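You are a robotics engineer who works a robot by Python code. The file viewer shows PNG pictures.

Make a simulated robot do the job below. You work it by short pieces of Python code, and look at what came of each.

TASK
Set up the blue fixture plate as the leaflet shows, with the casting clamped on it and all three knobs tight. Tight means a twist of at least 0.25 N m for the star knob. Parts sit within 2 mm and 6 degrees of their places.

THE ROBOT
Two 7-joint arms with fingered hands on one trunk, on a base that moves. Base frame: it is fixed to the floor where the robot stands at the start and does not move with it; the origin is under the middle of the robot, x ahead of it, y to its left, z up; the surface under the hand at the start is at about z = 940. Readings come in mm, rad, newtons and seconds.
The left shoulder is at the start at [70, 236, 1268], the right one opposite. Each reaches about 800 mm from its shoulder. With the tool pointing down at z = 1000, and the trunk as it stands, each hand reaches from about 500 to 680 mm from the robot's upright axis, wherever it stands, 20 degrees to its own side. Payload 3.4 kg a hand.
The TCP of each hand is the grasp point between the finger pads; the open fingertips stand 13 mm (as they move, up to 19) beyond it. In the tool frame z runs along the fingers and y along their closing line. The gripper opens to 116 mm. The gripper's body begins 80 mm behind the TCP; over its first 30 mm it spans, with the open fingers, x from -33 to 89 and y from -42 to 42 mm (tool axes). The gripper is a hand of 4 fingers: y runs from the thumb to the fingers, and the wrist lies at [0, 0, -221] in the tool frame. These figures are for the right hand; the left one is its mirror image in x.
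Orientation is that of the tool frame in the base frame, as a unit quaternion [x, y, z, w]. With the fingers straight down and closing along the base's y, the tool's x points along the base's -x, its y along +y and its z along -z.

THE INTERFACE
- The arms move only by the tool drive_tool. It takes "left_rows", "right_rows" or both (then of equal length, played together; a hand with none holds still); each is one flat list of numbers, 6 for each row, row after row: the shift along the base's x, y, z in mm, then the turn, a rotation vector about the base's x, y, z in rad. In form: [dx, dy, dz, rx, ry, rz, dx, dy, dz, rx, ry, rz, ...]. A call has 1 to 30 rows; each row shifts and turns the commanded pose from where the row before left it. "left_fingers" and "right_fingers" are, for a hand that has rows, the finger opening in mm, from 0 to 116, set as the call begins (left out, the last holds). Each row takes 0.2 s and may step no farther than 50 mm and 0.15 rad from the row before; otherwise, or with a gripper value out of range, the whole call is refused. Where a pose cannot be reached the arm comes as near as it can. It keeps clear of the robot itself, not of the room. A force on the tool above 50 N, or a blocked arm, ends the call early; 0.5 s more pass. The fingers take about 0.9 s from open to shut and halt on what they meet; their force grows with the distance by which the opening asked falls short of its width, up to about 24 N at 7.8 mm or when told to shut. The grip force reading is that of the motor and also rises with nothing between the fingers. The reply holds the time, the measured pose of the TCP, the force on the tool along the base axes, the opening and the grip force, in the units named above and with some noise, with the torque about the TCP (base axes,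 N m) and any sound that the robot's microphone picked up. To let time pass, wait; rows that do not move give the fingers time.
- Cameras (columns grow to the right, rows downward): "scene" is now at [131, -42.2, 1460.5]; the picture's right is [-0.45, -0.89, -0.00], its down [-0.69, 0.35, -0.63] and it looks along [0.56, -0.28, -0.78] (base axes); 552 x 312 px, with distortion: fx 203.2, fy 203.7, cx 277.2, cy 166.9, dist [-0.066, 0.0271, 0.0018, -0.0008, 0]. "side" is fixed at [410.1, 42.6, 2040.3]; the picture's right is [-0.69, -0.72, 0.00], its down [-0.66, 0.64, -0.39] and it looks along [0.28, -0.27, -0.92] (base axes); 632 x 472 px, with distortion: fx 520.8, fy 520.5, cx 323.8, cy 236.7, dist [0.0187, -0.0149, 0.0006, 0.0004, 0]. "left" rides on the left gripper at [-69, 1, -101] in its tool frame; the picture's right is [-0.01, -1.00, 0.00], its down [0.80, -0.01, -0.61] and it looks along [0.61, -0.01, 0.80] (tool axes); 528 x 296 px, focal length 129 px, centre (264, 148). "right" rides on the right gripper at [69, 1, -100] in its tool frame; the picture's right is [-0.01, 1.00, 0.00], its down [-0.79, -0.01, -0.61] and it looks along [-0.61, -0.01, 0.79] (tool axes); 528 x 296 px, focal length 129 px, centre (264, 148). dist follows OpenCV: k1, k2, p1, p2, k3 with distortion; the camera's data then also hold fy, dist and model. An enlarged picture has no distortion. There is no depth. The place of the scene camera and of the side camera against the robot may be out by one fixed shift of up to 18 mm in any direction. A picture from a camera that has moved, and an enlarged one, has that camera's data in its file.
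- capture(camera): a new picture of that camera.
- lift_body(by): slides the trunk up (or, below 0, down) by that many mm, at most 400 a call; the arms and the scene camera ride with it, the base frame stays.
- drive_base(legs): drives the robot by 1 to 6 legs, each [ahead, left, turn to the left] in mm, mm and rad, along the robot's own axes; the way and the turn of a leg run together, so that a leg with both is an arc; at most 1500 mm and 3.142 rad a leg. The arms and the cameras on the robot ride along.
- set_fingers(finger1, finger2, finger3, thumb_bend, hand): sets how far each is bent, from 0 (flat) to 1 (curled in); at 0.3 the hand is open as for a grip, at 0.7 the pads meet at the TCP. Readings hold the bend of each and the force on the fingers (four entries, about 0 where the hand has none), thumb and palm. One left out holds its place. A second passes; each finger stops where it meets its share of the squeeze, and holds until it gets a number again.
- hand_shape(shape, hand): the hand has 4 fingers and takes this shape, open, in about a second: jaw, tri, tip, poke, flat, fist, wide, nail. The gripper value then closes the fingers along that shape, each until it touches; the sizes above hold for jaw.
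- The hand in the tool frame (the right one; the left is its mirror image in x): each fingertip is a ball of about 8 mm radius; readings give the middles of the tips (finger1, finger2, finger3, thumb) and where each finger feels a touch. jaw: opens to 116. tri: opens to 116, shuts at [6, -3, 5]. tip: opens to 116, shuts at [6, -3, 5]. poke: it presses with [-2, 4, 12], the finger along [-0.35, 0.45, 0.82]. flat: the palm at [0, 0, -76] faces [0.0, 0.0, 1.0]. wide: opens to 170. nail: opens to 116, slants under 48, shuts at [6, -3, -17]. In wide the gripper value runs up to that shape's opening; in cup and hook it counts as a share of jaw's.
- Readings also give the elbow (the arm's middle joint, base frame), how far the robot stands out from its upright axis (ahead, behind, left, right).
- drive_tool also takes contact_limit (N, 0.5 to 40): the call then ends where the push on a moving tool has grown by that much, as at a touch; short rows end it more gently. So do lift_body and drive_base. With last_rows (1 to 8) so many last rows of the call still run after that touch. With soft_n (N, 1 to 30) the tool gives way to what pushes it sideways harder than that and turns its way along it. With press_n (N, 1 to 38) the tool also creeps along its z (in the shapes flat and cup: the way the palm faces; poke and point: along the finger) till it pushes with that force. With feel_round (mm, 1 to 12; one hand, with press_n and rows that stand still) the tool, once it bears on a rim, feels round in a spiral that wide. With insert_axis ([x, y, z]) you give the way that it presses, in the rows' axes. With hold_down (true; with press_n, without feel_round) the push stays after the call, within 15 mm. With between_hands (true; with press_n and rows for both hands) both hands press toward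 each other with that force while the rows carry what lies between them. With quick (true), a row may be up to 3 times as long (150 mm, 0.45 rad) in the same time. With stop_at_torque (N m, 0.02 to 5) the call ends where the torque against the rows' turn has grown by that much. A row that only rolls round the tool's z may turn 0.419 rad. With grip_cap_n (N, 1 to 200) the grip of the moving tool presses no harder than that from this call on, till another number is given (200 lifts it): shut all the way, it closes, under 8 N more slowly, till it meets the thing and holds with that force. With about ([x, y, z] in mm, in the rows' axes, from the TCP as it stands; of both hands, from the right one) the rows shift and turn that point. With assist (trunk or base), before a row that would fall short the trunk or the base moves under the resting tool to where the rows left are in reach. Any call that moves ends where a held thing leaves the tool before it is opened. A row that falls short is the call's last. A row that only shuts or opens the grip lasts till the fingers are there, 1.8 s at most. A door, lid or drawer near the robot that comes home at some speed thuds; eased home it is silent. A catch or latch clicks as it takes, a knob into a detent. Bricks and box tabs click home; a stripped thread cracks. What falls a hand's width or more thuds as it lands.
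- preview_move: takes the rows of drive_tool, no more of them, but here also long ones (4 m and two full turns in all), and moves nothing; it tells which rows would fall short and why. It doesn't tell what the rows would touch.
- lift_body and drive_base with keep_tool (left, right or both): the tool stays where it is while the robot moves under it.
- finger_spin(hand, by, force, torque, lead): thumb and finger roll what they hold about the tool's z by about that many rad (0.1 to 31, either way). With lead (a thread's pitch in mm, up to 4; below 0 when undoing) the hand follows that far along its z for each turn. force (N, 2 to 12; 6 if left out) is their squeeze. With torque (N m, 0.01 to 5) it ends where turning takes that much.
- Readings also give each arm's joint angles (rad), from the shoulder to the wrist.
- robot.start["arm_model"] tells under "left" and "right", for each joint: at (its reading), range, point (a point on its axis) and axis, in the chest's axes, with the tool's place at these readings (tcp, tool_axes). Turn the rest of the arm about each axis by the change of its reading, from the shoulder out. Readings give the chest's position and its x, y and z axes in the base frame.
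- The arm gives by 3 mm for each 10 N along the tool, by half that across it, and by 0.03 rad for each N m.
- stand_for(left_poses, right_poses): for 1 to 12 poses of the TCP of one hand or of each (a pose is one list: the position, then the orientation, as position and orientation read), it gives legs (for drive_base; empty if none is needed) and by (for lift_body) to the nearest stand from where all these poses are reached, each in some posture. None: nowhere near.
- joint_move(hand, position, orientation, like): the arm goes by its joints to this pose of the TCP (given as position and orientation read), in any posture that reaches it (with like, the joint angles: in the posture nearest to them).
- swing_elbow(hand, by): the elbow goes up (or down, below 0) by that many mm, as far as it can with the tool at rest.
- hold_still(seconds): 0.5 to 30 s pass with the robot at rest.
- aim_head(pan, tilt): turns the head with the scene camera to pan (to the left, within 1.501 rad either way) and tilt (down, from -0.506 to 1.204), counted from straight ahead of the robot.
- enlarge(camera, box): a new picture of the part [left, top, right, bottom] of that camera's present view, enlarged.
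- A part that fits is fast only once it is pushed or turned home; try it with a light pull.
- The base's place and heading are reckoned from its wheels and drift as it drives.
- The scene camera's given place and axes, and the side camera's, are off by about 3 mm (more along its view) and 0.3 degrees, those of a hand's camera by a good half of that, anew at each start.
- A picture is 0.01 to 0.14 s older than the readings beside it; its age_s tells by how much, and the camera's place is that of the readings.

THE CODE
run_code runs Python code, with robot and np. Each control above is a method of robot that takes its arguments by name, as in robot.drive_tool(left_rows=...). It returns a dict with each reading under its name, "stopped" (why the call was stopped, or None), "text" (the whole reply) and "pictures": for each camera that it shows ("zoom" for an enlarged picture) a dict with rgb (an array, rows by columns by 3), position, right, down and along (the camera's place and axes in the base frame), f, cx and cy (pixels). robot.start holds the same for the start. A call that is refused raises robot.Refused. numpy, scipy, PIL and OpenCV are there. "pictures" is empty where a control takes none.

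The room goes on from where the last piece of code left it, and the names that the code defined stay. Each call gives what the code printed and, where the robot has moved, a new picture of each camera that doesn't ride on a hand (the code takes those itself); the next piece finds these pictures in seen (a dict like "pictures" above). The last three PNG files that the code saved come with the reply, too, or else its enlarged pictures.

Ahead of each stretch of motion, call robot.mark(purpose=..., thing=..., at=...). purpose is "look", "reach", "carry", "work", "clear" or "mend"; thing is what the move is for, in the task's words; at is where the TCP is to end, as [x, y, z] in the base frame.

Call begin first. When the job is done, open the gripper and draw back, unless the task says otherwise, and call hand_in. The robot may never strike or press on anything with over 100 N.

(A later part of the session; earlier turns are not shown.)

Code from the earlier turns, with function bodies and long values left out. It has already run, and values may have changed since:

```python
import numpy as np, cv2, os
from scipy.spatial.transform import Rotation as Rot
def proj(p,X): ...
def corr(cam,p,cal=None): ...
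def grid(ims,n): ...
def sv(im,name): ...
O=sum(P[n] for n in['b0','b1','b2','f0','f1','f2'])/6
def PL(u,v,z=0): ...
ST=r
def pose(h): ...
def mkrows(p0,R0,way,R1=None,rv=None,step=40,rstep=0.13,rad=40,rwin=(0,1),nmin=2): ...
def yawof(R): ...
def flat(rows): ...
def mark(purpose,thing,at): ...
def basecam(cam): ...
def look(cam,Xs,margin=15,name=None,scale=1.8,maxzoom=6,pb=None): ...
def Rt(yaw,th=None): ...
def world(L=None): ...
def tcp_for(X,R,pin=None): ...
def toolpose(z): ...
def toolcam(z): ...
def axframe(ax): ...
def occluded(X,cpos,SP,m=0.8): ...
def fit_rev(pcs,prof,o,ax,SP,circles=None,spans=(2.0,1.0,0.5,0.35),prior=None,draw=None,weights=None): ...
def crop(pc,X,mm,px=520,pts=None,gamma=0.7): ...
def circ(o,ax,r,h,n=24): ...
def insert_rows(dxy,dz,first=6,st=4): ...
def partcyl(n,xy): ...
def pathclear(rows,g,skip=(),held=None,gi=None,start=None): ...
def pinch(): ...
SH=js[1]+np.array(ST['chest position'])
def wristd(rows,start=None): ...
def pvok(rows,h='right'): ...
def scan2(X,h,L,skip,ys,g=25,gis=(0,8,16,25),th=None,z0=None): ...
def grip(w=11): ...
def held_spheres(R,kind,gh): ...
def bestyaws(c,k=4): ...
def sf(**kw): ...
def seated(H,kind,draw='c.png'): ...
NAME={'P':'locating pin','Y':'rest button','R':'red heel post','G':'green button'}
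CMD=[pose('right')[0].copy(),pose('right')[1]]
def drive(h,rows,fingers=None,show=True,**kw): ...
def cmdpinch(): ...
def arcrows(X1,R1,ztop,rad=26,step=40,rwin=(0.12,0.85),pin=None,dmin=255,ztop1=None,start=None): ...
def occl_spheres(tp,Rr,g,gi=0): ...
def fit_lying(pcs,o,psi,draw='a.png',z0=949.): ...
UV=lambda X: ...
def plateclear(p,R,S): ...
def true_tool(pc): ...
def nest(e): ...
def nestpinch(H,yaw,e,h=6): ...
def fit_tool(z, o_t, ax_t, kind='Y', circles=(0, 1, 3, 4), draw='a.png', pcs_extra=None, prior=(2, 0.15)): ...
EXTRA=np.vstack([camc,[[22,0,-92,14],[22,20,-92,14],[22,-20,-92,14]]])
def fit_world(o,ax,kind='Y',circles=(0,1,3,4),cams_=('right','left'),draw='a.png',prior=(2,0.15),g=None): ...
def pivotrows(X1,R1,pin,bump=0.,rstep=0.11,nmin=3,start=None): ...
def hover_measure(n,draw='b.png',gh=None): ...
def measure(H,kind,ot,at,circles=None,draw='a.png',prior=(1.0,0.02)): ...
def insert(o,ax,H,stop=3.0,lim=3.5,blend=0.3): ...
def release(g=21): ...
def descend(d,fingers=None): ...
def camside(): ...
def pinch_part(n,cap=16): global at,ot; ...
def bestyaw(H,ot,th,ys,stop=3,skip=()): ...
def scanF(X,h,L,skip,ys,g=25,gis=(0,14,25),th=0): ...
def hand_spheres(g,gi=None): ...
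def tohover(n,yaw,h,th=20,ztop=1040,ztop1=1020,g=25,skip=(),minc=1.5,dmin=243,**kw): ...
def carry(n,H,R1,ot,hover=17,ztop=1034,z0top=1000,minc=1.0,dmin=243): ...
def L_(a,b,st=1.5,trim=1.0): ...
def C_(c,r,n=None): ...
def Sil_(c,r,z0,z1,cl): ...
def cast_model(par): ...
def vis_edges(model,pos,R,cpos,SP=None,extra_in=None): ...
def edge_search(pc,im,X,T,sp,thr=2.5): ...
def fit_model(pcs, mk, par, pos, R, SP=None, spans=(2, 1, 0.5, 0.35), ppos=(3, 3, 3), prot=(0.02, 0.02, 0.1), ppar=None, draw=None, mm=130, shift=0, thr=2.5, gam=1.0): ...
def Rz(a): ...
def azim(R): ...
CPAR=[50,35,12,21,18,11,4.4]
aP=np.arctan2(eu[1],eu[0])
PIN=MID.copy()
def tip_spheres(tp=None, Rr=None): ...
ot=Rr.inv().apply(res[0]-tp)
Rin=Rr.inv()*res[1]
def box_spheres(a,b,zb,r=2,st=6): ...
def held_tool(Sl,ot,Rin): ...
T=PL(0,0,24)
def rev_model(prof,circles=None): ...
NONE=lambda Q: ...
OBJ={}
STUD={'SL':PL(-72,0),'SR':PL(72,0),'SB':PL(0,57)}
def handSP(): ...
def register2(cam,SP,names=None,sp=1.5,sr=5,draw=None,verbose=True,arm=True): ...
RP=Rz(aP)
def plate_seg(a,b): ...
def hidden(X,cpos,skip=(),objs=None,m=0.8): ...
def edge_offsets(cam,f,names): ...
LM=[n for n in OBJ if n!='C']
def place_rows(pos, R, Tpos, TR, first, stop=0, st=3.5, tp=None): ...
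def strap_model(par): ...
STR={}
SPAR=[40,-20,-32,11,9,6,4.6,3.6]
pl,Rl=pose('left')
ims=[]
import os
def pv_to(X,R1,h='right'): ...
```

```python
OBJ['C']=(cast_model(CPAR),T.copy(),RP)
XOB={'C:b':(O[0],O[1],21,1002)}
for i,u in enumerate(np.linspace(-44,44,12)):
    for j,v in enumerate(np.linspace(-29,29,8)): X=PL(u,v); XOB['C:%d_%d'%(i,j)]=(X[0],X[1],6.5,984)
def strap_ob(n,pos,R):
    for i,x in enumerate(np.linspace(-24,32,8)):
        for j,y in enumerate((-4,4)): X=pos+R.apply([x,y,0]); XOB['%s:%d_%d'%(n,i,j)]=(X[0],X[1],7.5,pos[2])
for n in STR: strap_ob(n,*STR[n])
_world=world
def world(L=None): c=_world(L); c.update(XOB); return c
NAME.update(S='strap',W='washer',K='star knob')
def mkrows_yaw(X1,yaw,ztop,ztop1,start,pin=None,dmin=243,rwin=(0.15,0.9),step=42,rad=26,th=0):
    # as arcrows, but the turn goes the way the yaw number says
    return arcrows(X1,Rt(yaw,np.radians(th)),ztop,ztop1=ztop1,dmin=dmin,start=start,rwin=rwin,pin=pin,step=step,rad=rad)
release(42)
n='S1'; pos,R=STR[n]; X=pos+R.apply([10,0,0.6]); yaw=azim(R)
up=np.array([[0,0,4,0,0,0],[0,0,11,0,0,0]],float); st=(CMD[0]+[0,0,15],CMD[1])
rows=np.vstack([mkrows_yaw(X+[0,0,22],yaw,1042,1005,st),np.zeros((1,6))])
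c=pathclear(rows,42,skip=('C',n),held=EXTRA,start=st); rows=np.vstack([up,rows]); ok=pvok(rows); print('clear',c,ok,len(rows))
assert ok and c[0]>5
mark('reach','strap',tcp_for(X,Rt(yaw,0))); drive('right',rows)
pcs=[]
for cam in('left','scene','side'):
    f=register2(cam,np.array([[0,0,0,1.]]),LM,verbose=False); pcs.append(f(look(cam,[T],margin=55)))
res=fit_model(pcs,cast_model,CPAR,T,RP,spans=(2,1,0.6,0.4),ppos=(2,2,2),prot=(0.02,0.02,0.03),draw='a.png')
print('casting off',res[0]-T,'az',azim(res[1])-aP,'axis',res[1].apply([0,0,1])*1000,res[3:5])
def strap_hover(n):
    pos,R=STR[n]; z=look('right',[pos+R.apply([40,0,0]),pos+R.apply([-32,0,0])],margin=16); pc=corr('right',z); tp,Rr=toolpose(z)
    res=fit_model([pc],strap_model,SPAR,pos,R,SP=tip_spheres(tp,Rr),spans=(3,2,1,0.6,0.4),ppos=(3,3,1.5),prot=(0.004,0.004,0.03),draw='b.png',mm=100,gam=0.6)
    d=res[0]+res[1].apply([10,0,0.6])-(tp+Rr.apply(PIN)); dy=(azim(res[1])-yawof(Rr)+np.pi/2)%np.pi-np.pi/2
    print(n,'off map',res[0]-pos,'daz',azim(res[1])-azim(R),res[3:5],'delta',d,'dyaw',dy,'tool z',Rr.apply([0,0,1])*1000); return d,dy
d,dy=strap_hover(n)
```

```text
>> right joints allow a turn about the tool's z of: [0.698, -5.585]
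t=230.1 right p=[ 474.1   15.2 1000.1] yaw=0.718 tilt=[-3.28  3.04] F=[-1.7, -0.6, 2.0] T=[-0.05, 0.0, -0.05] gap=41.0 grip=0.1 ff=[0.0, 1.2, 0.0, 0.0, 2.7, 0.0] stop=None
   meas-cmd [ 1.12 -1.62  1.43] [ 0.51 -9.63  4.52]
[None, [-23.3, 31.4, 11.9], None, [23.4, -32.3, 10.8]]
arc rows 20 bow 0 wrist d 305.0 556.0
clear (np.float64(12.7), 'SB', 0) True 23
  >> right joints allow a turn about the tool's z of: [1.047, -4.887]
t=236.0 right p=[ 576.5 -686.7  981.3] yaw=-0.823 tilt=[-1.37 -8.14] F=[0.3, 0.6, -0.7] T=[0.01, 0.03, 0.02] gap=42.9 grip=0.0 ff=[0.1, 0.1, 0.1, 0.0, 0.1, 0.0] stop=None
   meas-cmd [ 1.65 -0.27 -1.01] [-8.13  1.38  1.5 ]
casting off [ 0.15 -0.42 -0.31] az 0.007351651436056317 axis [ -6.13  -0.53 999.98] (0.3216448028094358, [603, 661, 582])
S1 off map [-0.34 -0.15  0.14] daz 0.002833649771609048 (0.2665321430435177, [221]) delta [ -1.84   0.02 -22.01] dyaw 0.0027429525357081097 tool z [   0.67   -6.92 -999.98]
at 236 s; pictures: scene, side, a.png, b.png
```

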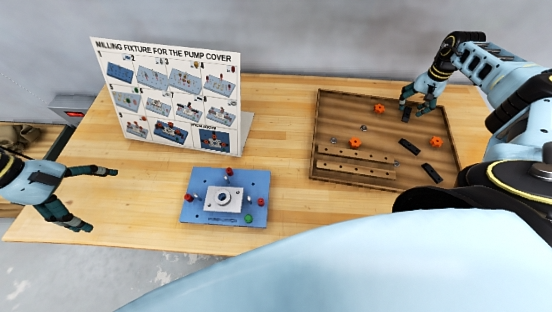

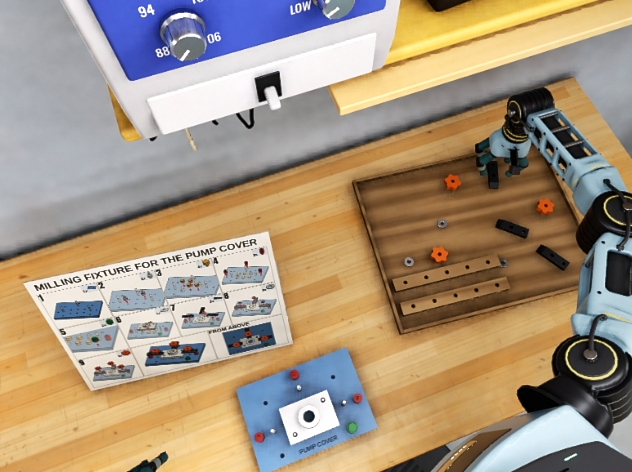

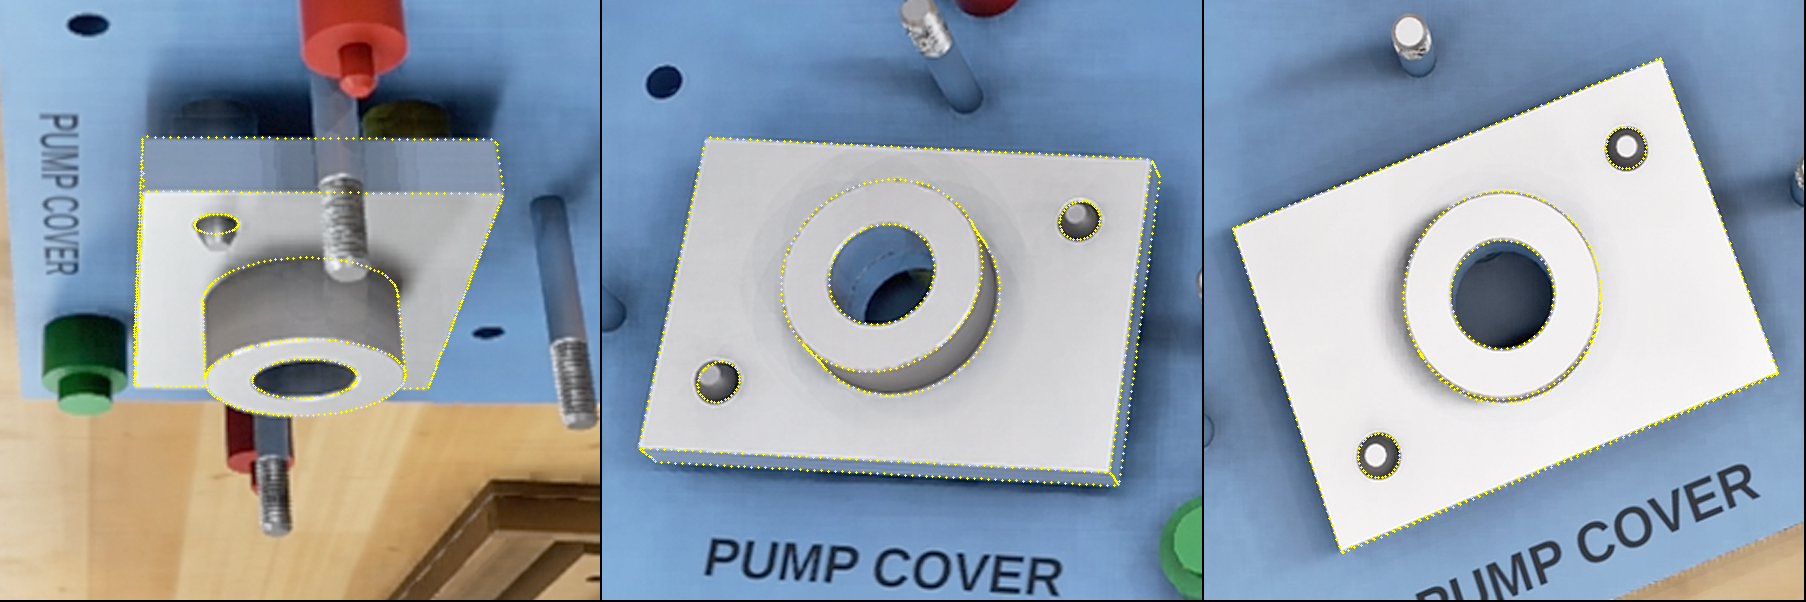

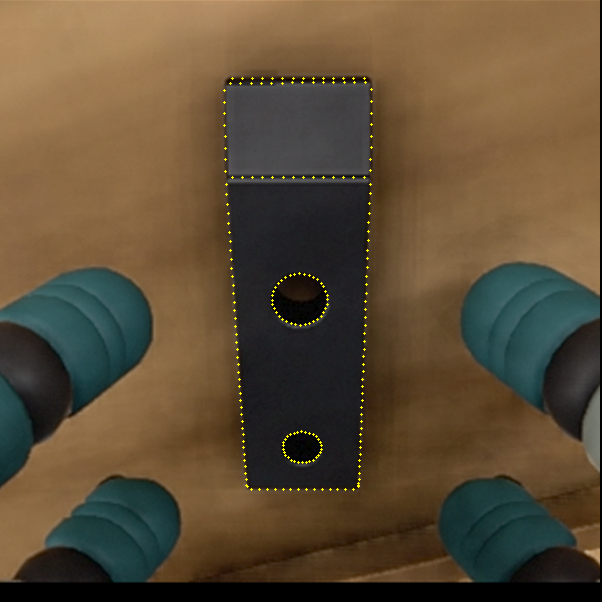

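```python
CUR='S1'
def descend_touch(d,dy=0,fingers=30,above=2.0,lim=2.5):
    dd=d+[0,0,above]; rows=mkrows(np.zeros(3),Rot.identity(),[dd*[1,1,0.45],dd],rv=np.array([0,0,dy]),rwin=(0,0.6),step=8,rad=6)
    drive('right',rows,fingers=fingers)
    r=drive('right',np.tile([0,0,-0.7,0,0,0],(7,1)),contact_limit=lim); print(ST.get('right_touch'),ST['right_fingertips']); return r
r=descend_touch(d,dy)
d2,dy2=strap_hover(n)
```

```text
>> right joints allow a turn about the tool's z of: [1.047, -4.887]
t=237.3 right p=[ 574.6 -687.8  961.1] yaw=-0.825 tilt=[-0.57 -6.3 ] F=[0.5, 0.7, -0.3] T=[0.03, 0.0, 0.0] gap=27.9 grip=0.2 ff=[0.0, 0.0, 0.0, 0.1, 0.0, 0.0] stop=None
   meas-cmd [ 1.59 -1.4  -1.2 ] [-6.3   0.56 -3.08]
  >> right joints allow a turn about the tool's z of: [1.047, -4.887]
  >> stopped in row 7 (right hand): the force on the tool changed by as much as was asked; the commanded pose now lies on the row's line, as far along as the tool got
t=239.3 right p=[ 575.1 -688.2  959.7] yaw=-0.825 tilt=[-0.57 -6.3 ] F=[-0.3, 0.9, 0.2] T=[0.01, -0.03, 0.02] gap=31.4 grip=0.0 ff=[0.0, 0.0, 0.0, 0.0, 0.0, 0.0] stop=stopped in row 7 (right hand): the force on the tool changed by as much as was asked; the commanded pose now lies on the row's line, as far along as the tool got
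   (resync)
None [[19.1, 22.3, 5.0], [-18.9, 23.2, 5.3], [-19.1, -23.2, 4.4], [19.2, -23.9, 4.3]]
S1 off map [ 0.04 -0.71  0.5 ] daz 0.0014811258434695995 (0.27762017338794714, [220]) delta [-0.18  0.48 -0.16] dyaw 0.0030045075244840014 tool z [  -2.21   -6.37 -999.98]
at 239 s; pictures: scene, side, b.png
```

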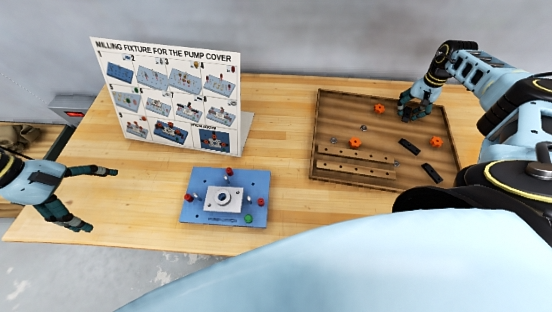

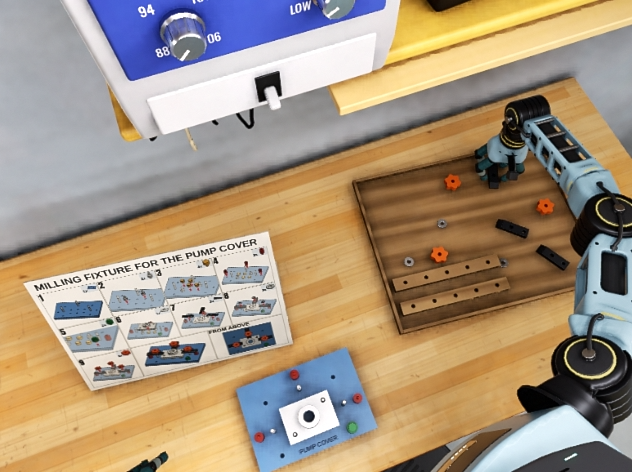

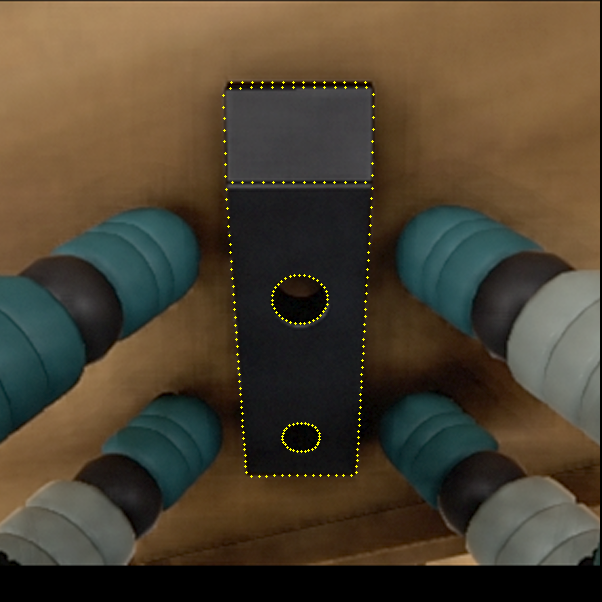

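```python
drive('right',np.zeros((1,6)),fingers=0,grip_cap_n=12,press_n=3); drive('right',np.zeros((2,6))); print(ST.get('right_touch'),ST['right_fingertips'])
def strap_inhand(pos,R,draw='b.png'):
    global ot,Rin
    z=look('right',[pos+R.apply([40,0,0]),pos+R.apply([-32,0,0])],margin=16); pc=corr('right',z); tp,Rr=toolpose(z)
    res=fit_model([pc],strap_model,SPAR,pos,R,SP=tip_spheres(tp,Rr),spans=(2,1,0.6,0.4),ppos=(3,3,1.5),prot=(0.03,0.03,0.05),draw=draw,mm=100,gam=0.6)
    ot=Rr.inv().apply(res[0]-tp); Rin=Rr.inv()*res[1]
    print('strap',res[0],'az',azim(res[1]),'axis',res[1].apply([0,0,1])*1000,'in tool',ot,res[3:5]); return res
res=strap_inhand(*STR[n])
```

```text
>> right joints allow a turn about the tool's z of: [1.047, -4.887]
t=241.2 right p=[ 575.8 -686.8  958.4] yaw=-0.825 tilt=[ 0.23 -4.47] F=[0.4, 0.2, 2.7] T=[0.05, -0.03, -0.03] gap=19.3 grip=11.5 ff=[13.8, 11.6, 10.6, 0.0, 11.6, 0.0] stop=None
   (resync)
  >> right joints allow a turn about the tool's z of: [1.047, -4.887]
t=241.7 right p=[ 575.8 -686.9  958.4] yaw=-0.825 tilt=[-0.57 -6.3 ] F=[-0.5, -0.3, 2.1] T=[0.06, -0.01, -0.04] gap=19.3 grip=11.8 ff=[13.4, 11.4, 10.5, 0.0, 11.5, 0.1] stop=None
   meas-cmd [ 0.  -0.1  0. ] [-1.83  0.8  -0.  ]
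[[19.0, 12.9, 6.8], [-18.4, 11.1, 5.3], [-18.7, -10.9, 4.0], [18.5, -10.0, 4.1]] [[18.7, 16.7, 4.1], [-18.6, 15.7, 3.7], [-18.8, -16.5, 4.4], [18.6, -15.9, 3.9]]
strap [ 568.65 -680.07  954.57] az -0.8342661977402607 axis [ -2.36  16.85 999.86] in tool [10.17  0.39  4.78] (0.2669490543756849, [178])
at 242 s; pictures: scene, side, b.png
```

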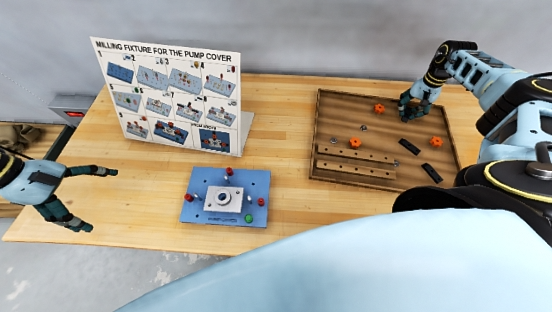

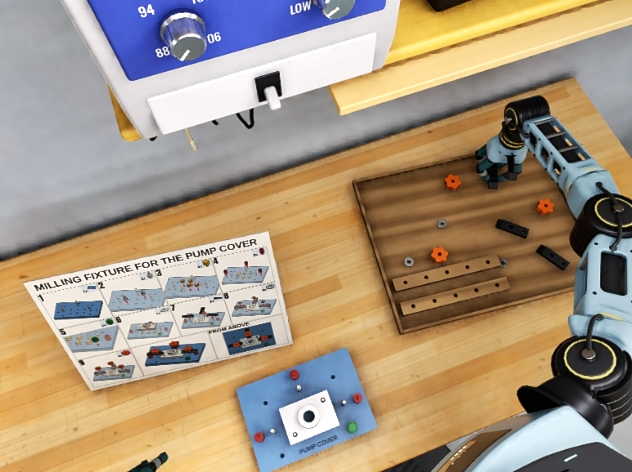

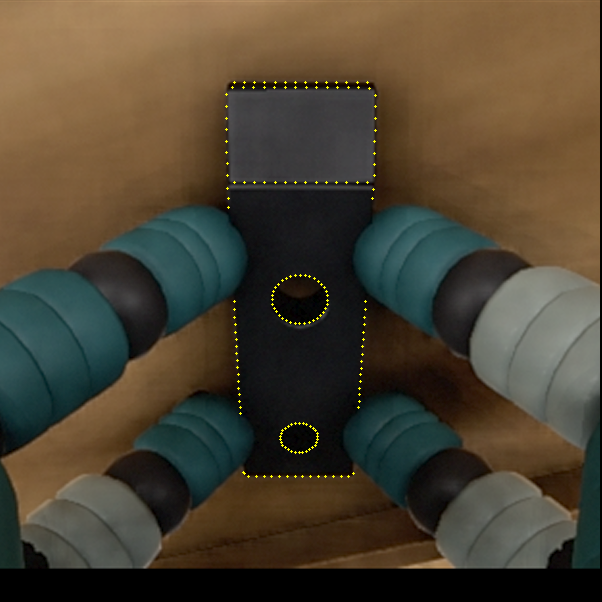

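```python
TS={'L':(PL(-72,0,33),Rz(aP+np.pi)),'R':(PL(72,0,33),Rz(aP)),'B':(PL(0,57,33),Rz(aP+np.pi/2))}
Tp,TR=TS['L']
mark('carry','strap',Tp+[0,0,5])
drive('right',[[0,0,2,0,0,0],[0,0,5,0,0,0],[0,0,8,0,0,0]]); print(ST.get('right_touch'),ST['right_fingertips'])
tp,Rr=pose('right'); res=strap_inhand(tp+Rr.apply(ot),Rr*Rin)
```

```text
>> right joints allow a turn about the tool's z of: [1.047, -4.887]
t=242.9 right p=[ 574.7 -687.4  973.2] yaw=-0.825 tilt=[ -0.35 -10.77] F=[-0.3, 0.5, -0.9] T=[-0.01, 0.0, -0.01] gap=19.3 grip=11.7 ff=[11.1, 10.9, 10.5, 0.1, 11.5, 0.0] stop=None
   meas-cmd [-1.1 -0.6 -0.2] [-6.3   0.57 -0.  ]
[[18.8, 11.9, 3.2], [-19.2, 10.8, 3.5], [-19.5, -11.0, 3.8], [19.1, -9.8, 3.6]] [[18.7, 16.7, 4.1], [-18.6, 15.7, 3.7], [-18.8, -16.5, 4.4], [18.6, -15.9, 3.9]]
strap [ 569.03 -679.79  967.17] az -0.8301953202460098 axis [-21.81  -5.79 999.75] in tool [10.18  0.34  4.62] (0.29325710962192464, [173])
at 243 s; pictures: scene, side, b.png
```

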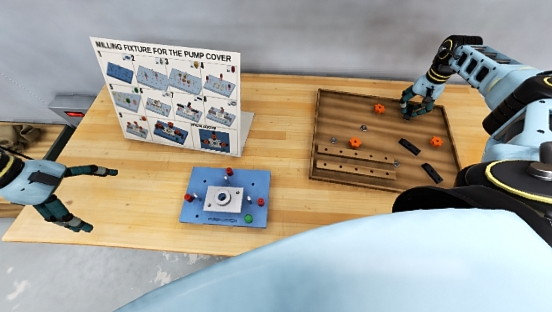

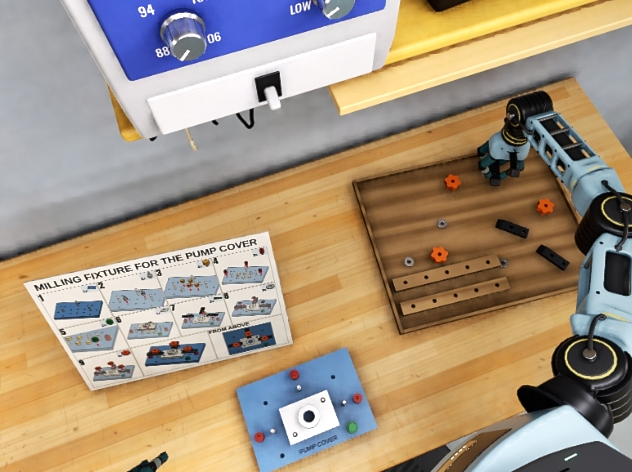

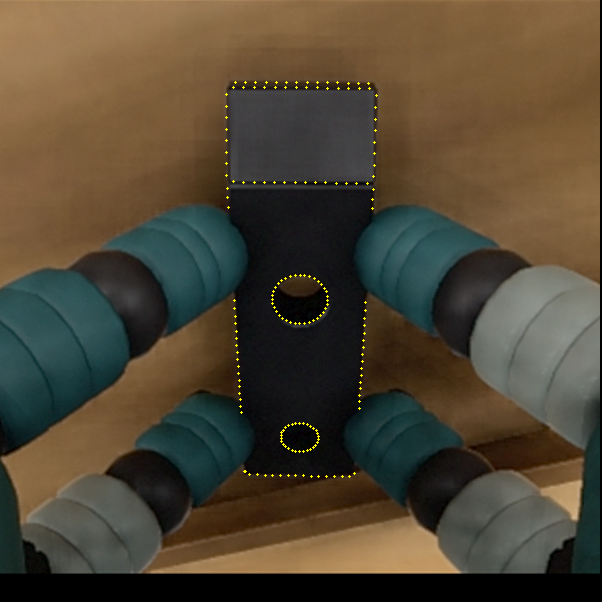

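```python
def strap_spheres(): 
    S=box_spheres(36,11,-9); S[:,0]+=4; return S
def strap_carry(n,key,lift=None,ztop=1010,ztop1=1046):
    Tp,TR=TS[key]; R1=Rt(yawof(CMD[1])+0,0); rot=(azim(TR)-azim(CMD[1]*Rin)+np.pi)%(2*np.pi)-np.pi; R1=Rt(yawof(CMD[1])+rot,0)
    p,R=CMD; lift=np.zeros((0,6)) if lift is None else np.array(lift,float); st=(p+lift[:,:3].sum(0),R)
    rows=arcrows(Tp+[0,0,36],R1,ztop,ztop1=ztop1,start=st,dmin=243,pin=ot,rwin=(0.08,0.88),step=38,rad=20)
    rows=np.vstack([rows,[0,0,-2.5,0,0,0],np.zeros((1,6))])
    HS=np.vstack([held_tool(strap_spheres(),ot,Rin),EXTRA]); c=pathclear(rows,20,skip=(n,),held=HS,start=st); c2=pathclear(rows[:-4],20,skip=(n,),held=HS,start=st)
    rows=np.vstack([lift,rows]); ok=pvok(rows); print('yaw',yawof(R1),'clear',c,c2,ok,len(rows))
    assert ok and c[0]>3
    mark('carry','strap',tcp_for(Tp,R1,ot)); r=drive('right',rows); print(ST.get('right_touch'))
def held_measure(name,mk,par,pts,Tp,TR,mm=100,cams=('right','left'),gam=0.6,margin=12,prot=(0.03,0.03,0.05),each=True):
    tp,Rr=toolpose(basecam('right')); pos,R=tp+Rr.apply(ot),Rr*Rin; OBJ[name]=(mk(par),pos,R)
    SP=handSP(); LMs=[k for k in OBJ if k!=name and k in LM]; pcs=[]
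    st=np.array([np.r_[X[:2],z_,4.3] for X in STUD.values() for z_ in np.arange(962,1010,3)])
    for cam in cams:
        f=register2(cam,SP,LMs); pcs.append(f(look(cam,pos+R.apply(np.array(pts,float)),margin=margin)))
    tp,Rr=true_tool(pcs[0]); pos,R=tp+Rr.apply(ot),Rr*Rin; SP2=np.vstack([tip_spheres(tp,Rr),SP[-6:],st])
    for q in ([[p_] for p_ in pcs] if each else [])+[pcs]:
        res=fit_model(q,mk,par,pos,R,SP=SP2,spans=(2,1,0.6,0.4),ppos=(2,2,2),prot=prot,draw='a.png' if len(q)==len(pcs) else None,mm=mm,gam=gam)
        print('off',res[0]-Tp,'az',(azim(res[1])-azim(TR)+np.pi)%(2*np.pi)-np.pi,'axis',res[1].apply([0,0,1])[:2]*1000,res[3:5])
    return res
strap_carry('S1','L')
res=held_measure('S1',strap_model,SPAR,[[40,0,0],[-32,0,0]],Tp,TR)
```

```text
arc rows 24 bow 0 wrist d 332.0 555.0
yaw 1.1671012341417386 clear (np.float64(6.5), 'SL', 25) (np.float64(20.5), 'SB', 18) True 26
  >> right joints allow a turn about the tool's z of: [1.222, -4.887]
t=249.6 right p=[ 504.3   92.5 1031.1] yaw=1.169 tilt=[3.34 2.21] F=[-0.9, 0.2, -1.6] T=[0.03, -0.01, 0.03] gap=18.6 grip=11.9 ff=[10.3, 10.9, 11.4, 0.0, 9.7, 0.0] stop=None
   meas-cmd [-2.59  0.   -0.07] [ 2.2  -3.34  2.25]
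[[19.0, 11.2, 3.9], [-18.7, 11.0, 4.3], [-19.0, -11.3, 3.9], [18.8, -11.4, 3.9]]
right reg2 [('BL', 40), ('FL', 40), ('PA', 21), ('R2', 134), ('SB', 57), ('eF1', 28), ('eF2', 31), ('eB2', 20), ('tSB', 28)] [-1.06  0.89 -0.51 -1.41 -0.31  0.37] med px 0.22
left reg2 [('BL', 40), ('FL', 40), ('PA', 43), ('Y4', 29), ('R1', 139), ('R2', 139), ('R3', 17), ('G', 143), ('SL', 32), ('SB', 46), ('eF1', 40), ('eF2', 40), ('eF3', 40), ('eB3', 24), ('eB2', 29), ('eL2', 42), ('eL1', 41), ('tSR', 27)] [-0.71  0.33 -0.33 -0.97 -1.05 -0.77] med px 0.21
off [-2.31 -0.3  33.63] az 0.008609066138696608 axis [  2.16 -14.65] (0.3408835035096478, [163])
off [-2.84 -2.23 33.83] az 0.0013510928549251844 axis [16.06 -6.77] (0.2837695731261508, [148])
off [-2.49 -0.57 34.44] az 0.0065371664088020864 axis [-6.7   1.34] (0.38015796606899266, [167, 154])
at 250 s; pictures: scene, side, a.png
```

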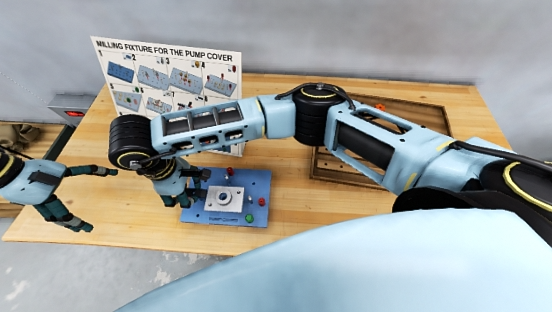

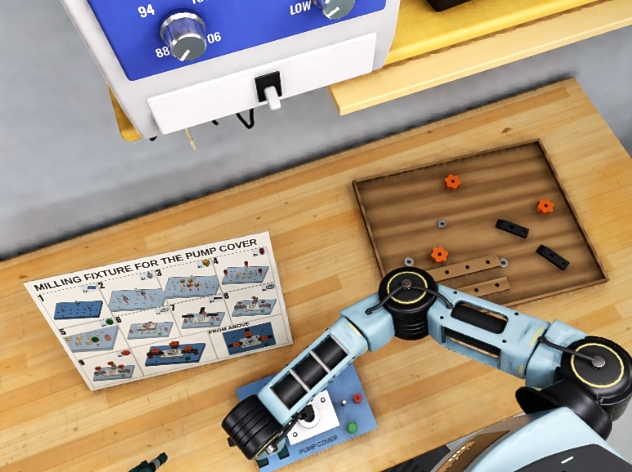

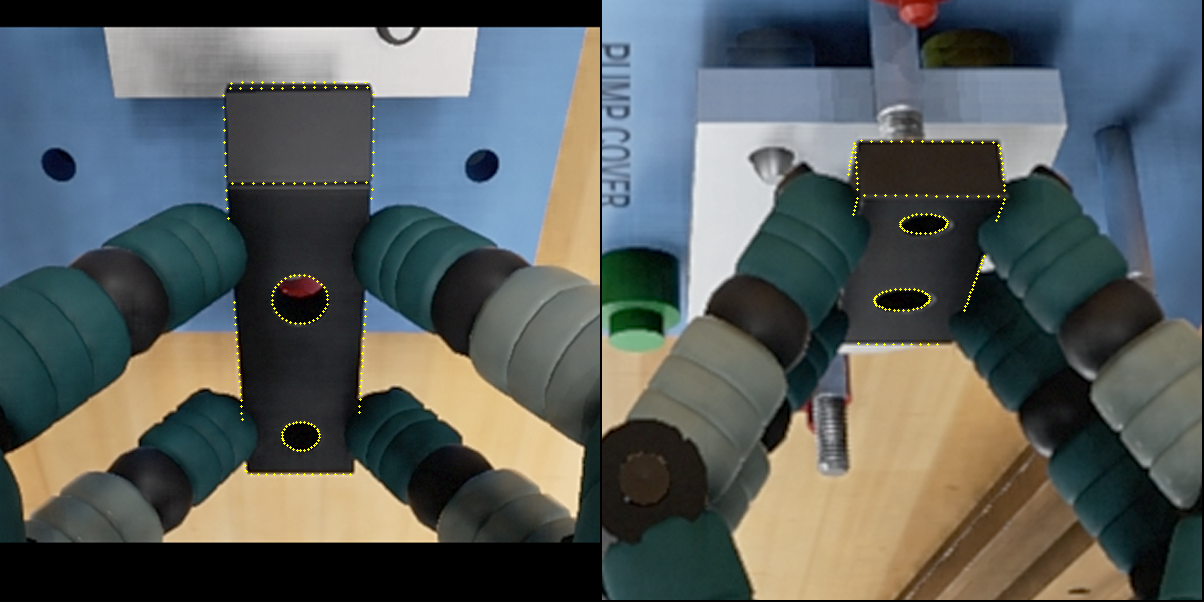

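```python
def strap_down(off,az,Tp,TR,lim=4):
    rows=place_rows(Tp+np.array(off),Rz(az)*TR,Tp,TR,first=min(5.5,off[2]-28),stop=0.0,st=4.2); p0=pose('right')[0]
    r=drive('right',rows,contact_limit=lim); mv=pose('right')[0]-p0; print('moved',mv,'asked',rows[:,:3].sum(0),ST.get('right_touch')); return r
r=strap_down([-2.4,-0.4,34.1],0.005,Tp,TR)
res=held_measure('S1',strap_model,SPAR,[[40,0,0],[-32,0,0]],Tp,TR,each=False)
```

```text
>> right joints allow a turn about the tool's z of: [1.222, -4.887]
t=252.1 right p=[508.9  91.8 996.9] yaw=1.169 tilt=[3.34 2.21] F=[-1.9, 2.1, 1.4] T=[0.03, 0.0, -0.03] gap=18.5 grip=11.8 ff=[11.8, 11.6, 11.4, 0.1, 9.8, 0.1] stop=None
   meas-cmd [-0.43 -1.08 -0.17] [ 2.2  -3.34  7.25]
moved [  4.6  -0.7 -34.2] asked [  2.45   0.38 -34.1 ] [[19.3, 11.1, 4.0], [-19.3, 10.8, 4.0], [-19.1, -11.1, 3.9], [18.7, -11.0, 4.0]]
right reg2 [('BL', 40), ('FL', 40), ('PA', 21), ('R2', 112), ('SB', 58), ('eF1', 23), ('eF2', 25), ('eB2', 15), ('tSL', 18), ('tSB', 18)] [-0.34 -0.04  0.31 -0.52  0.19 -0.21] med px 0.26
left reg2 [('BL', 40), ('FL', 40), ('PA', 15), ('R1', 71), ('R2', 52), ('R3', 40), ('eF1', 40), ('eF2', 40), ('eF3', 40), ('eR2', 19), ('eB2', 29), ('eL2', 42), ('eL1', 41), ('tSL', 29), ('tSR', 25)] [-0.86  0.37 -0.68 -2.07 -1.32 -0.51] med px 0.28
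off [0.66 0.2  0.73] az 0.00556891788039815 axis [-2.54  2.44] (0.40478132214720763, [138, 136])
at 252 s; pictures: scene, side, a.png
```

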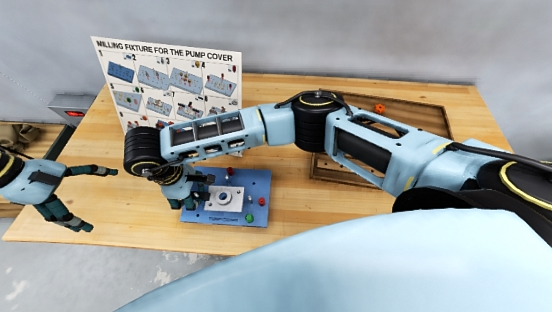

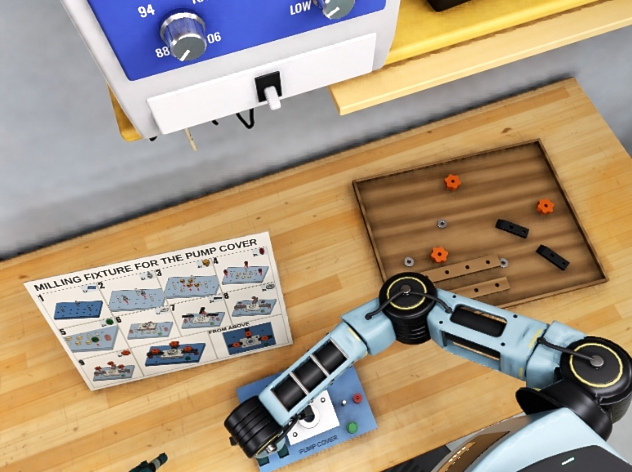

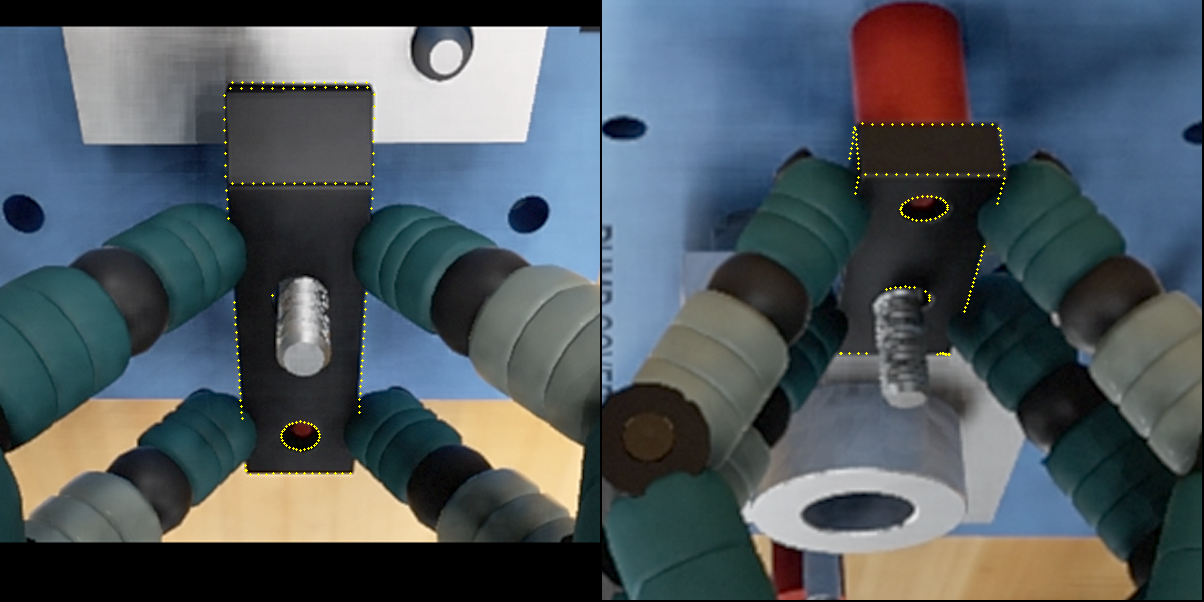

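```python
def strap_placed(n,key):
    Tp,TR=TS[key]; OBJ[n]=(strap_model(SPAR),Tp.copy(),TR); strap_ob(n,Tp,TR)
def leave_to(X,yaw,name,g,hover=22,skip=(),ztop=1044,ztop1=1005,minc=3,up=((0,0,4),(0,0,12)),th=0,pin=None,dmin=243):
    up=np.hstack([np.array(up,float),np.zeros((len(up),3))]); st=(CMD[0]+up[:,:3].sum(0),CMD[1])
    rows=np.vstack([mkrows_yaw(X+[0,0,hover],yaw,ztop,ztop1,st,rad=20,th=th,pin=pin,dmin=dmin),np.zeros((1,6))])
    c=pathclear(rows,g,skip=skip,held=EXTRA,start=st); rows=np.vstack([up,rows]); ok=pvok(rows); print('clear',c,ok,len(rows))
    assert ok and c[0]>minc
    mark('reach',name,tcp_for(X,Rt(yaw,np.radians(th)),pin)); return drive('right',rows)
def check(n,mk,par,Tp,TR,cams=('left','scene','side'),mm=100,gam=0.6,margin=42):
    pcs=[]; LMs=[k for k in LM if k in OBJ]
    st=np.array([np.r_[X[:2],z_,4.3] for X in STUD.values() for z_ in np.arange(962,1010,3)])
    for cam in cams:
        f=register2(cam,np.array([[0,0,0,1.]]),LMs,verbose=False); pcs.append(f(look(cam,[Tp],margin=margin)))
    res=fit_model(pcs,mk,par,Tp,TR,SP=st,spans=(2,1,0.6,0.4),ppos=(2,2,2),prot=(0.03,0.03,0.05),draw='a.png',mm=mm,gam=gam)
    print(n,'off',res[0]-Tp,'az',(azim(res[1])-azim(TR)+np.pi)%(2*np.pi)-np.pi,'axis',res[1].apply([0,0,1])[:2]*1000,res[3:5]); return res
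release(32); strap_placed('S1','L')
n='S3'; pos,R=STR[n]; X=pos+R.apply([10,0,0.6])
leave_to(X,azim(R)+np.pi,'strap',32,skip=(n,))
check('S1',strap_model,SPAR,*TS['L'])
d,dy=strap_hover(n)
```

```text
>> right joints allow a turn about the tool's z of: [1.222, -4.887]
t=253.3 right p=[508.1  91.9 995.3] yaw=1.169 tilt=[3.34 2.21] F=[-0.3, -0.6, 0.2] T=[-0.01, 0.02, -0.03] gap=33.3 grip=0.0 ff=[0.0, 0.1, 0.0, 0.0, 0.0, 0.1] stop=None
   meas-cmd [-1.23 -0.98 -1.77] [ 2.2  -3.34  7.25]
None
arc rows 21 bow 40 wrist d 247.0 477.0
clear (np.float64(11.9), 'SL', 0) True 24
  >> right joints allow a turn about the tool's z of: [1.745, -4.189]
t=259.1 right p=[ 336.  -612.2  982.8] yaw=0.104 tilt=[-1.89 -2.1 ] F=[0.1, 0.3, -0.3] T=[-0.02, 0.01, 0.02] gap=33.1 grip=0.1 ff=[0.0, 0.0, 0.0, 0.0, 0.1, 0.0] stop=None
   meas-cmd [-2.    0.34  0.5 ] [-2.09  1.9   7.37]
S1 off [0.64 0.25 0.62] az 0.002013407665671707 axis [-7.09  7.25] (0.27423603782330314, [235, 222, 241])
S3 off map [ 1.08  1.21 -0.  ] daz 9.02714053094833e-05 (0.21199668234278696, [233]) delta [  2.19   0.49 -22.57] dyaw -0.003359628624137301 tool z [  -3.51   -1.09 -999.99]
at 259 s; pictures: scene, side, a.png, b.png
```

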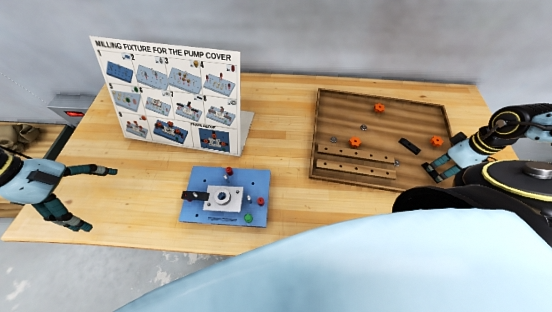

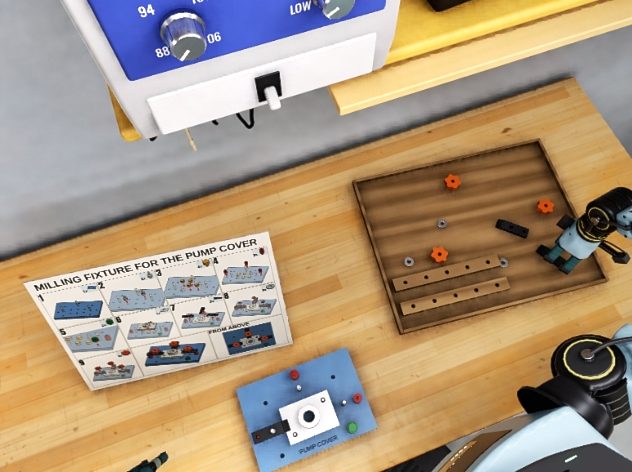

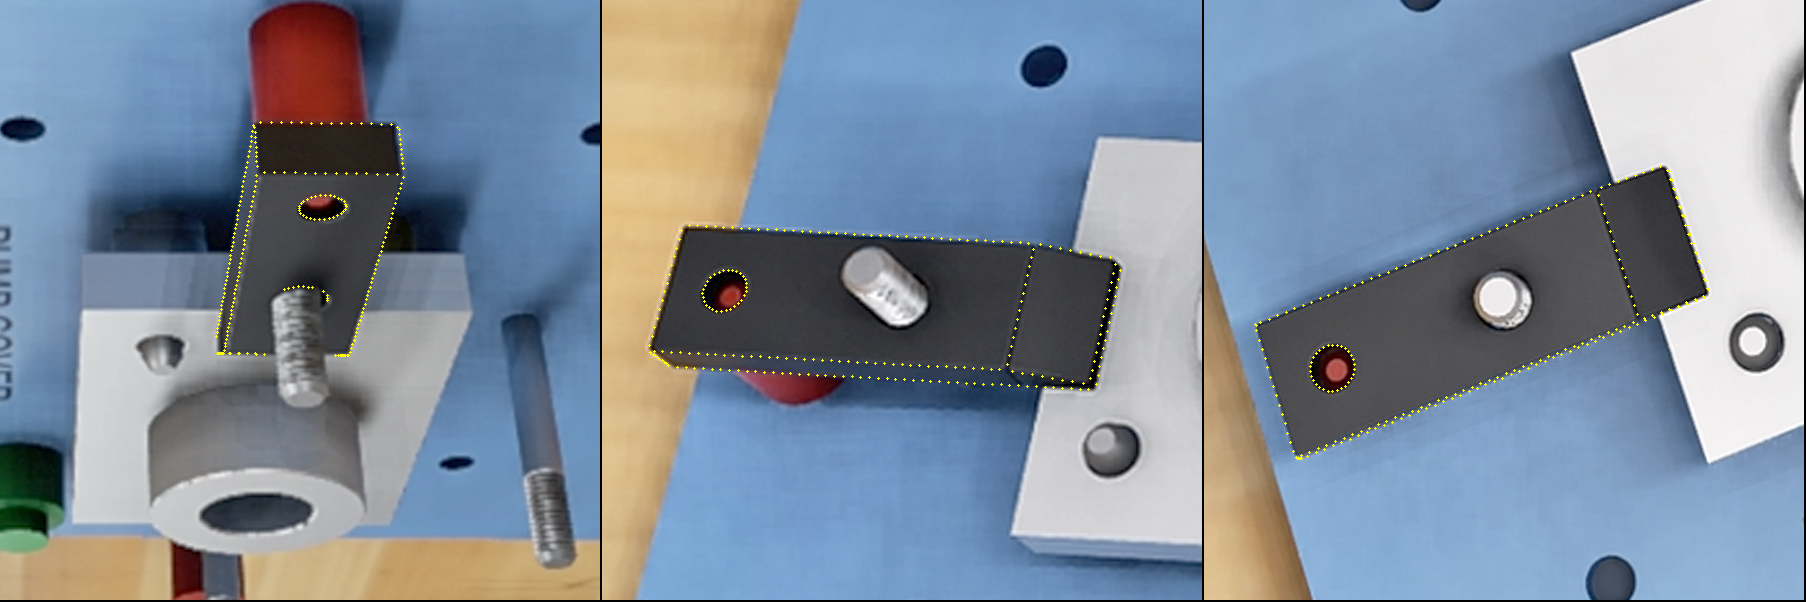

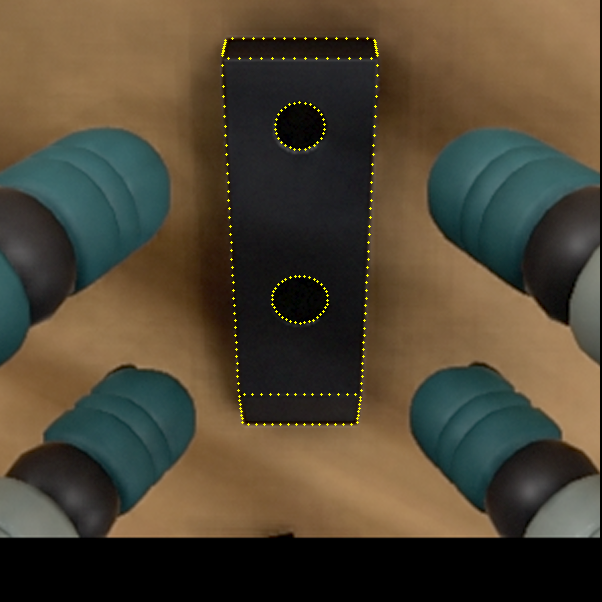

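```python
CUR=n
def strap_grab(n,d,dy):
    dd=d+[0,0,0.3]; rows=mkrows(np.zeros(3),Rot.identity(),[dd*[1,1,0.45],dd],rv=np.array([0,0,dy]),rwin=(0,0.6),step=8,rad=6)
    drive('right',rows,show=False)
    drive('right',np.zeros((2,6)),press_n=3)
    drive('right',np.zeros((1,6)),fingers=0,grip_cap_n=12,press_n=3); print(ST.get('right_touch'),ST['right_fingertips'])
    return strap_inhand(*STR[n])
res=strap_grab(n,d,dy)
```

```text
>> right joints allow a turn about the tool's z of: [1.745, -4.189]
   meas-cmd [-0.19  0.55  0.67] [-3.81 -4.18  2.74]
  >> right joints allow a turn about the tool's z of: [1.745, -4.189]
t=261.7 right p=[ 339.1 -611.9  959.8] yaw=0.098 tilt=[ 2.19 -3.9 ] F=[0.2, 0.0, 5.0] T=[0.1, 0.0, 0.01] gap=31.6 grip=0.1 ff=[2.2, 2.0, 0.8, 0.1, 0.0, 0.0] stop=None
   (resync)
  >> right joints allow a turn about the tool's z of: [1.745, -4.189]
t=262.9 right p=[ 339.  -611.9  959.4] yaw=0.098 tilt=[ 4.19 -3.8 ] F=[-0.4, 0.0, 1.2] T=[0.03, -0.01, -0.02] gap=19.7 grip=12.3 ff=[11.6, 11.7, 10.8, 0.0, 10.6, 0.0] stop=None
   (resync)
[[18.5, 12.1, 5.2], [-17.7, 11.3, 5.2], [-19.2, -10.9, 3.7], [18.1, -11.0, 3.7]] [[18.7, 17.3, 4.7], [-19.0, 16.2, 4.4], [-19.0, -15.1, 4.1], [18.4, -16.3, 3.5]]
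strap [ 349.13 -611.27  955.48] az -3.0531496074600333 axis [ -5.64   9.   999.94] in tool [-8.97  0.24  4.53] (0.25365830606633677, [194])
at 263 s; pictures: scene, side, b.png
```

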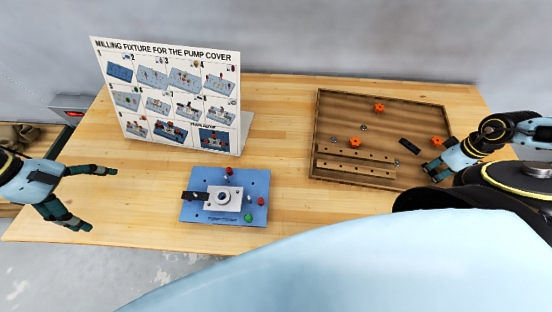

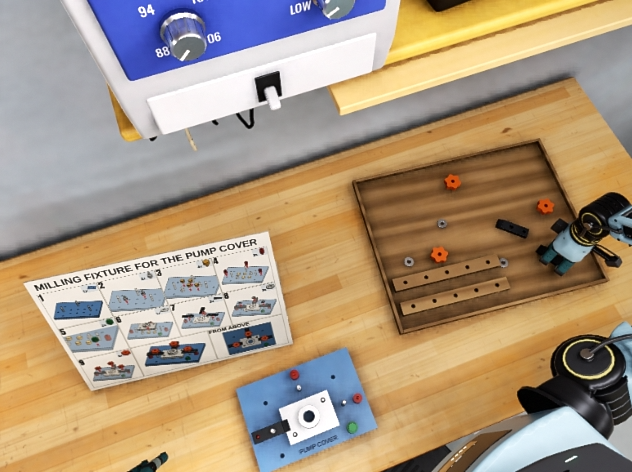

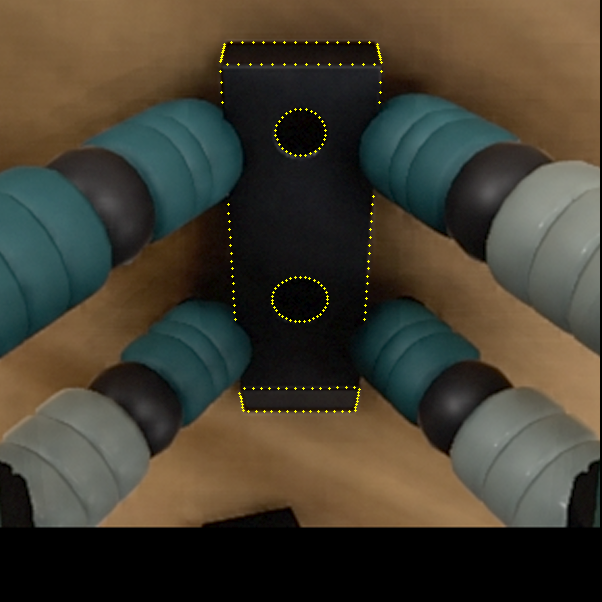

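```python
LIFT=[[0,0,2,0,0,0],[0,0,5,0,0,0],[0,0,10,0,0,0]]
Tp,TR=TS['R']; LM.append('S1')
strap_carry(n,'R',lift=LIFT)
res=held_measure(n,strap_model,SPAR,[[40,0,0],[-32,0,0]],Tp,TR)
```

```text
arc rows 19 bow 60 wrist d 247.0 373.0
yaw 1.1699539407667219 clear (np.float64(6.5), 'SR', 19) (np.float64(24.6), 'SR', 16) True 24
  >> right joints allow a turn about the tool's z of: [1.047, -5.236]
t=268.9 right p=[ 443.5  -57.7 1032.8] yaw=1.167 tilt=[-0.57 -2.77] F=[0.1, -1.1, -1.7] T=[-0.02, -0.02, -0.01] gap=19.4 grip=12.4 ff=[10.6, 10.4, 10.3, 0.0, 10.8, 0.0] stop=None
   meas-cmd [ 1.31 -0.42  1.72] [-2.77  0.56 -3.37]
[[18.3, 10.7, 3.1], [-19.3, 10.7, 4.0], [-18.9, -10.5, 4.2], [18.6, -11.1, 3.1]]
right reg2 [('BR', 27), ('R2', 45), ('R3', 108), ('G', 33), ('eF3', 27), ('eR1', 41), ('eR2', 42), ('eB3', 35)] [-0.14 -1.9  -0.21  6.73  3.99  0.85] med px 0.25
left reg2 [('BL', 40), ('BR', 40), ('FL', 40), ('PA', 51), ('R1', 70), ('R2', 132), ('R3', 57), ('G', 144), ('SB', 57), ('eF1', 40), ('eF2', 40), ('eF3', 40), ('eR1', 19), ('eR2', 26), ('eB3', 28), ('eB2', 28), ('eL2', 42), ('eL1', 41), ('tSL', 26), ('tSB', 29), ('S1', 198)] [-0.44  0.1  -0.69 -3.99 -0.7   0.88] med px 0.23
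off [ 1.89 -0.28 33.53] az 0.00024075722283356527 axis [ -0.03 -13.98] (0.23085947305856885, [176])
off [ 0.96 -1.48 34.78] az -0.012826253243616748 axis [3.28 9.4 ] (0.23020377055043995, [168])
off [ 1.4  -1.04 34.96] az -0.002605531254562976 axis [11.22  2.39] (0.35305654248641793, [178, 166])
at 269 s; pictures: scene, side, a.png
```

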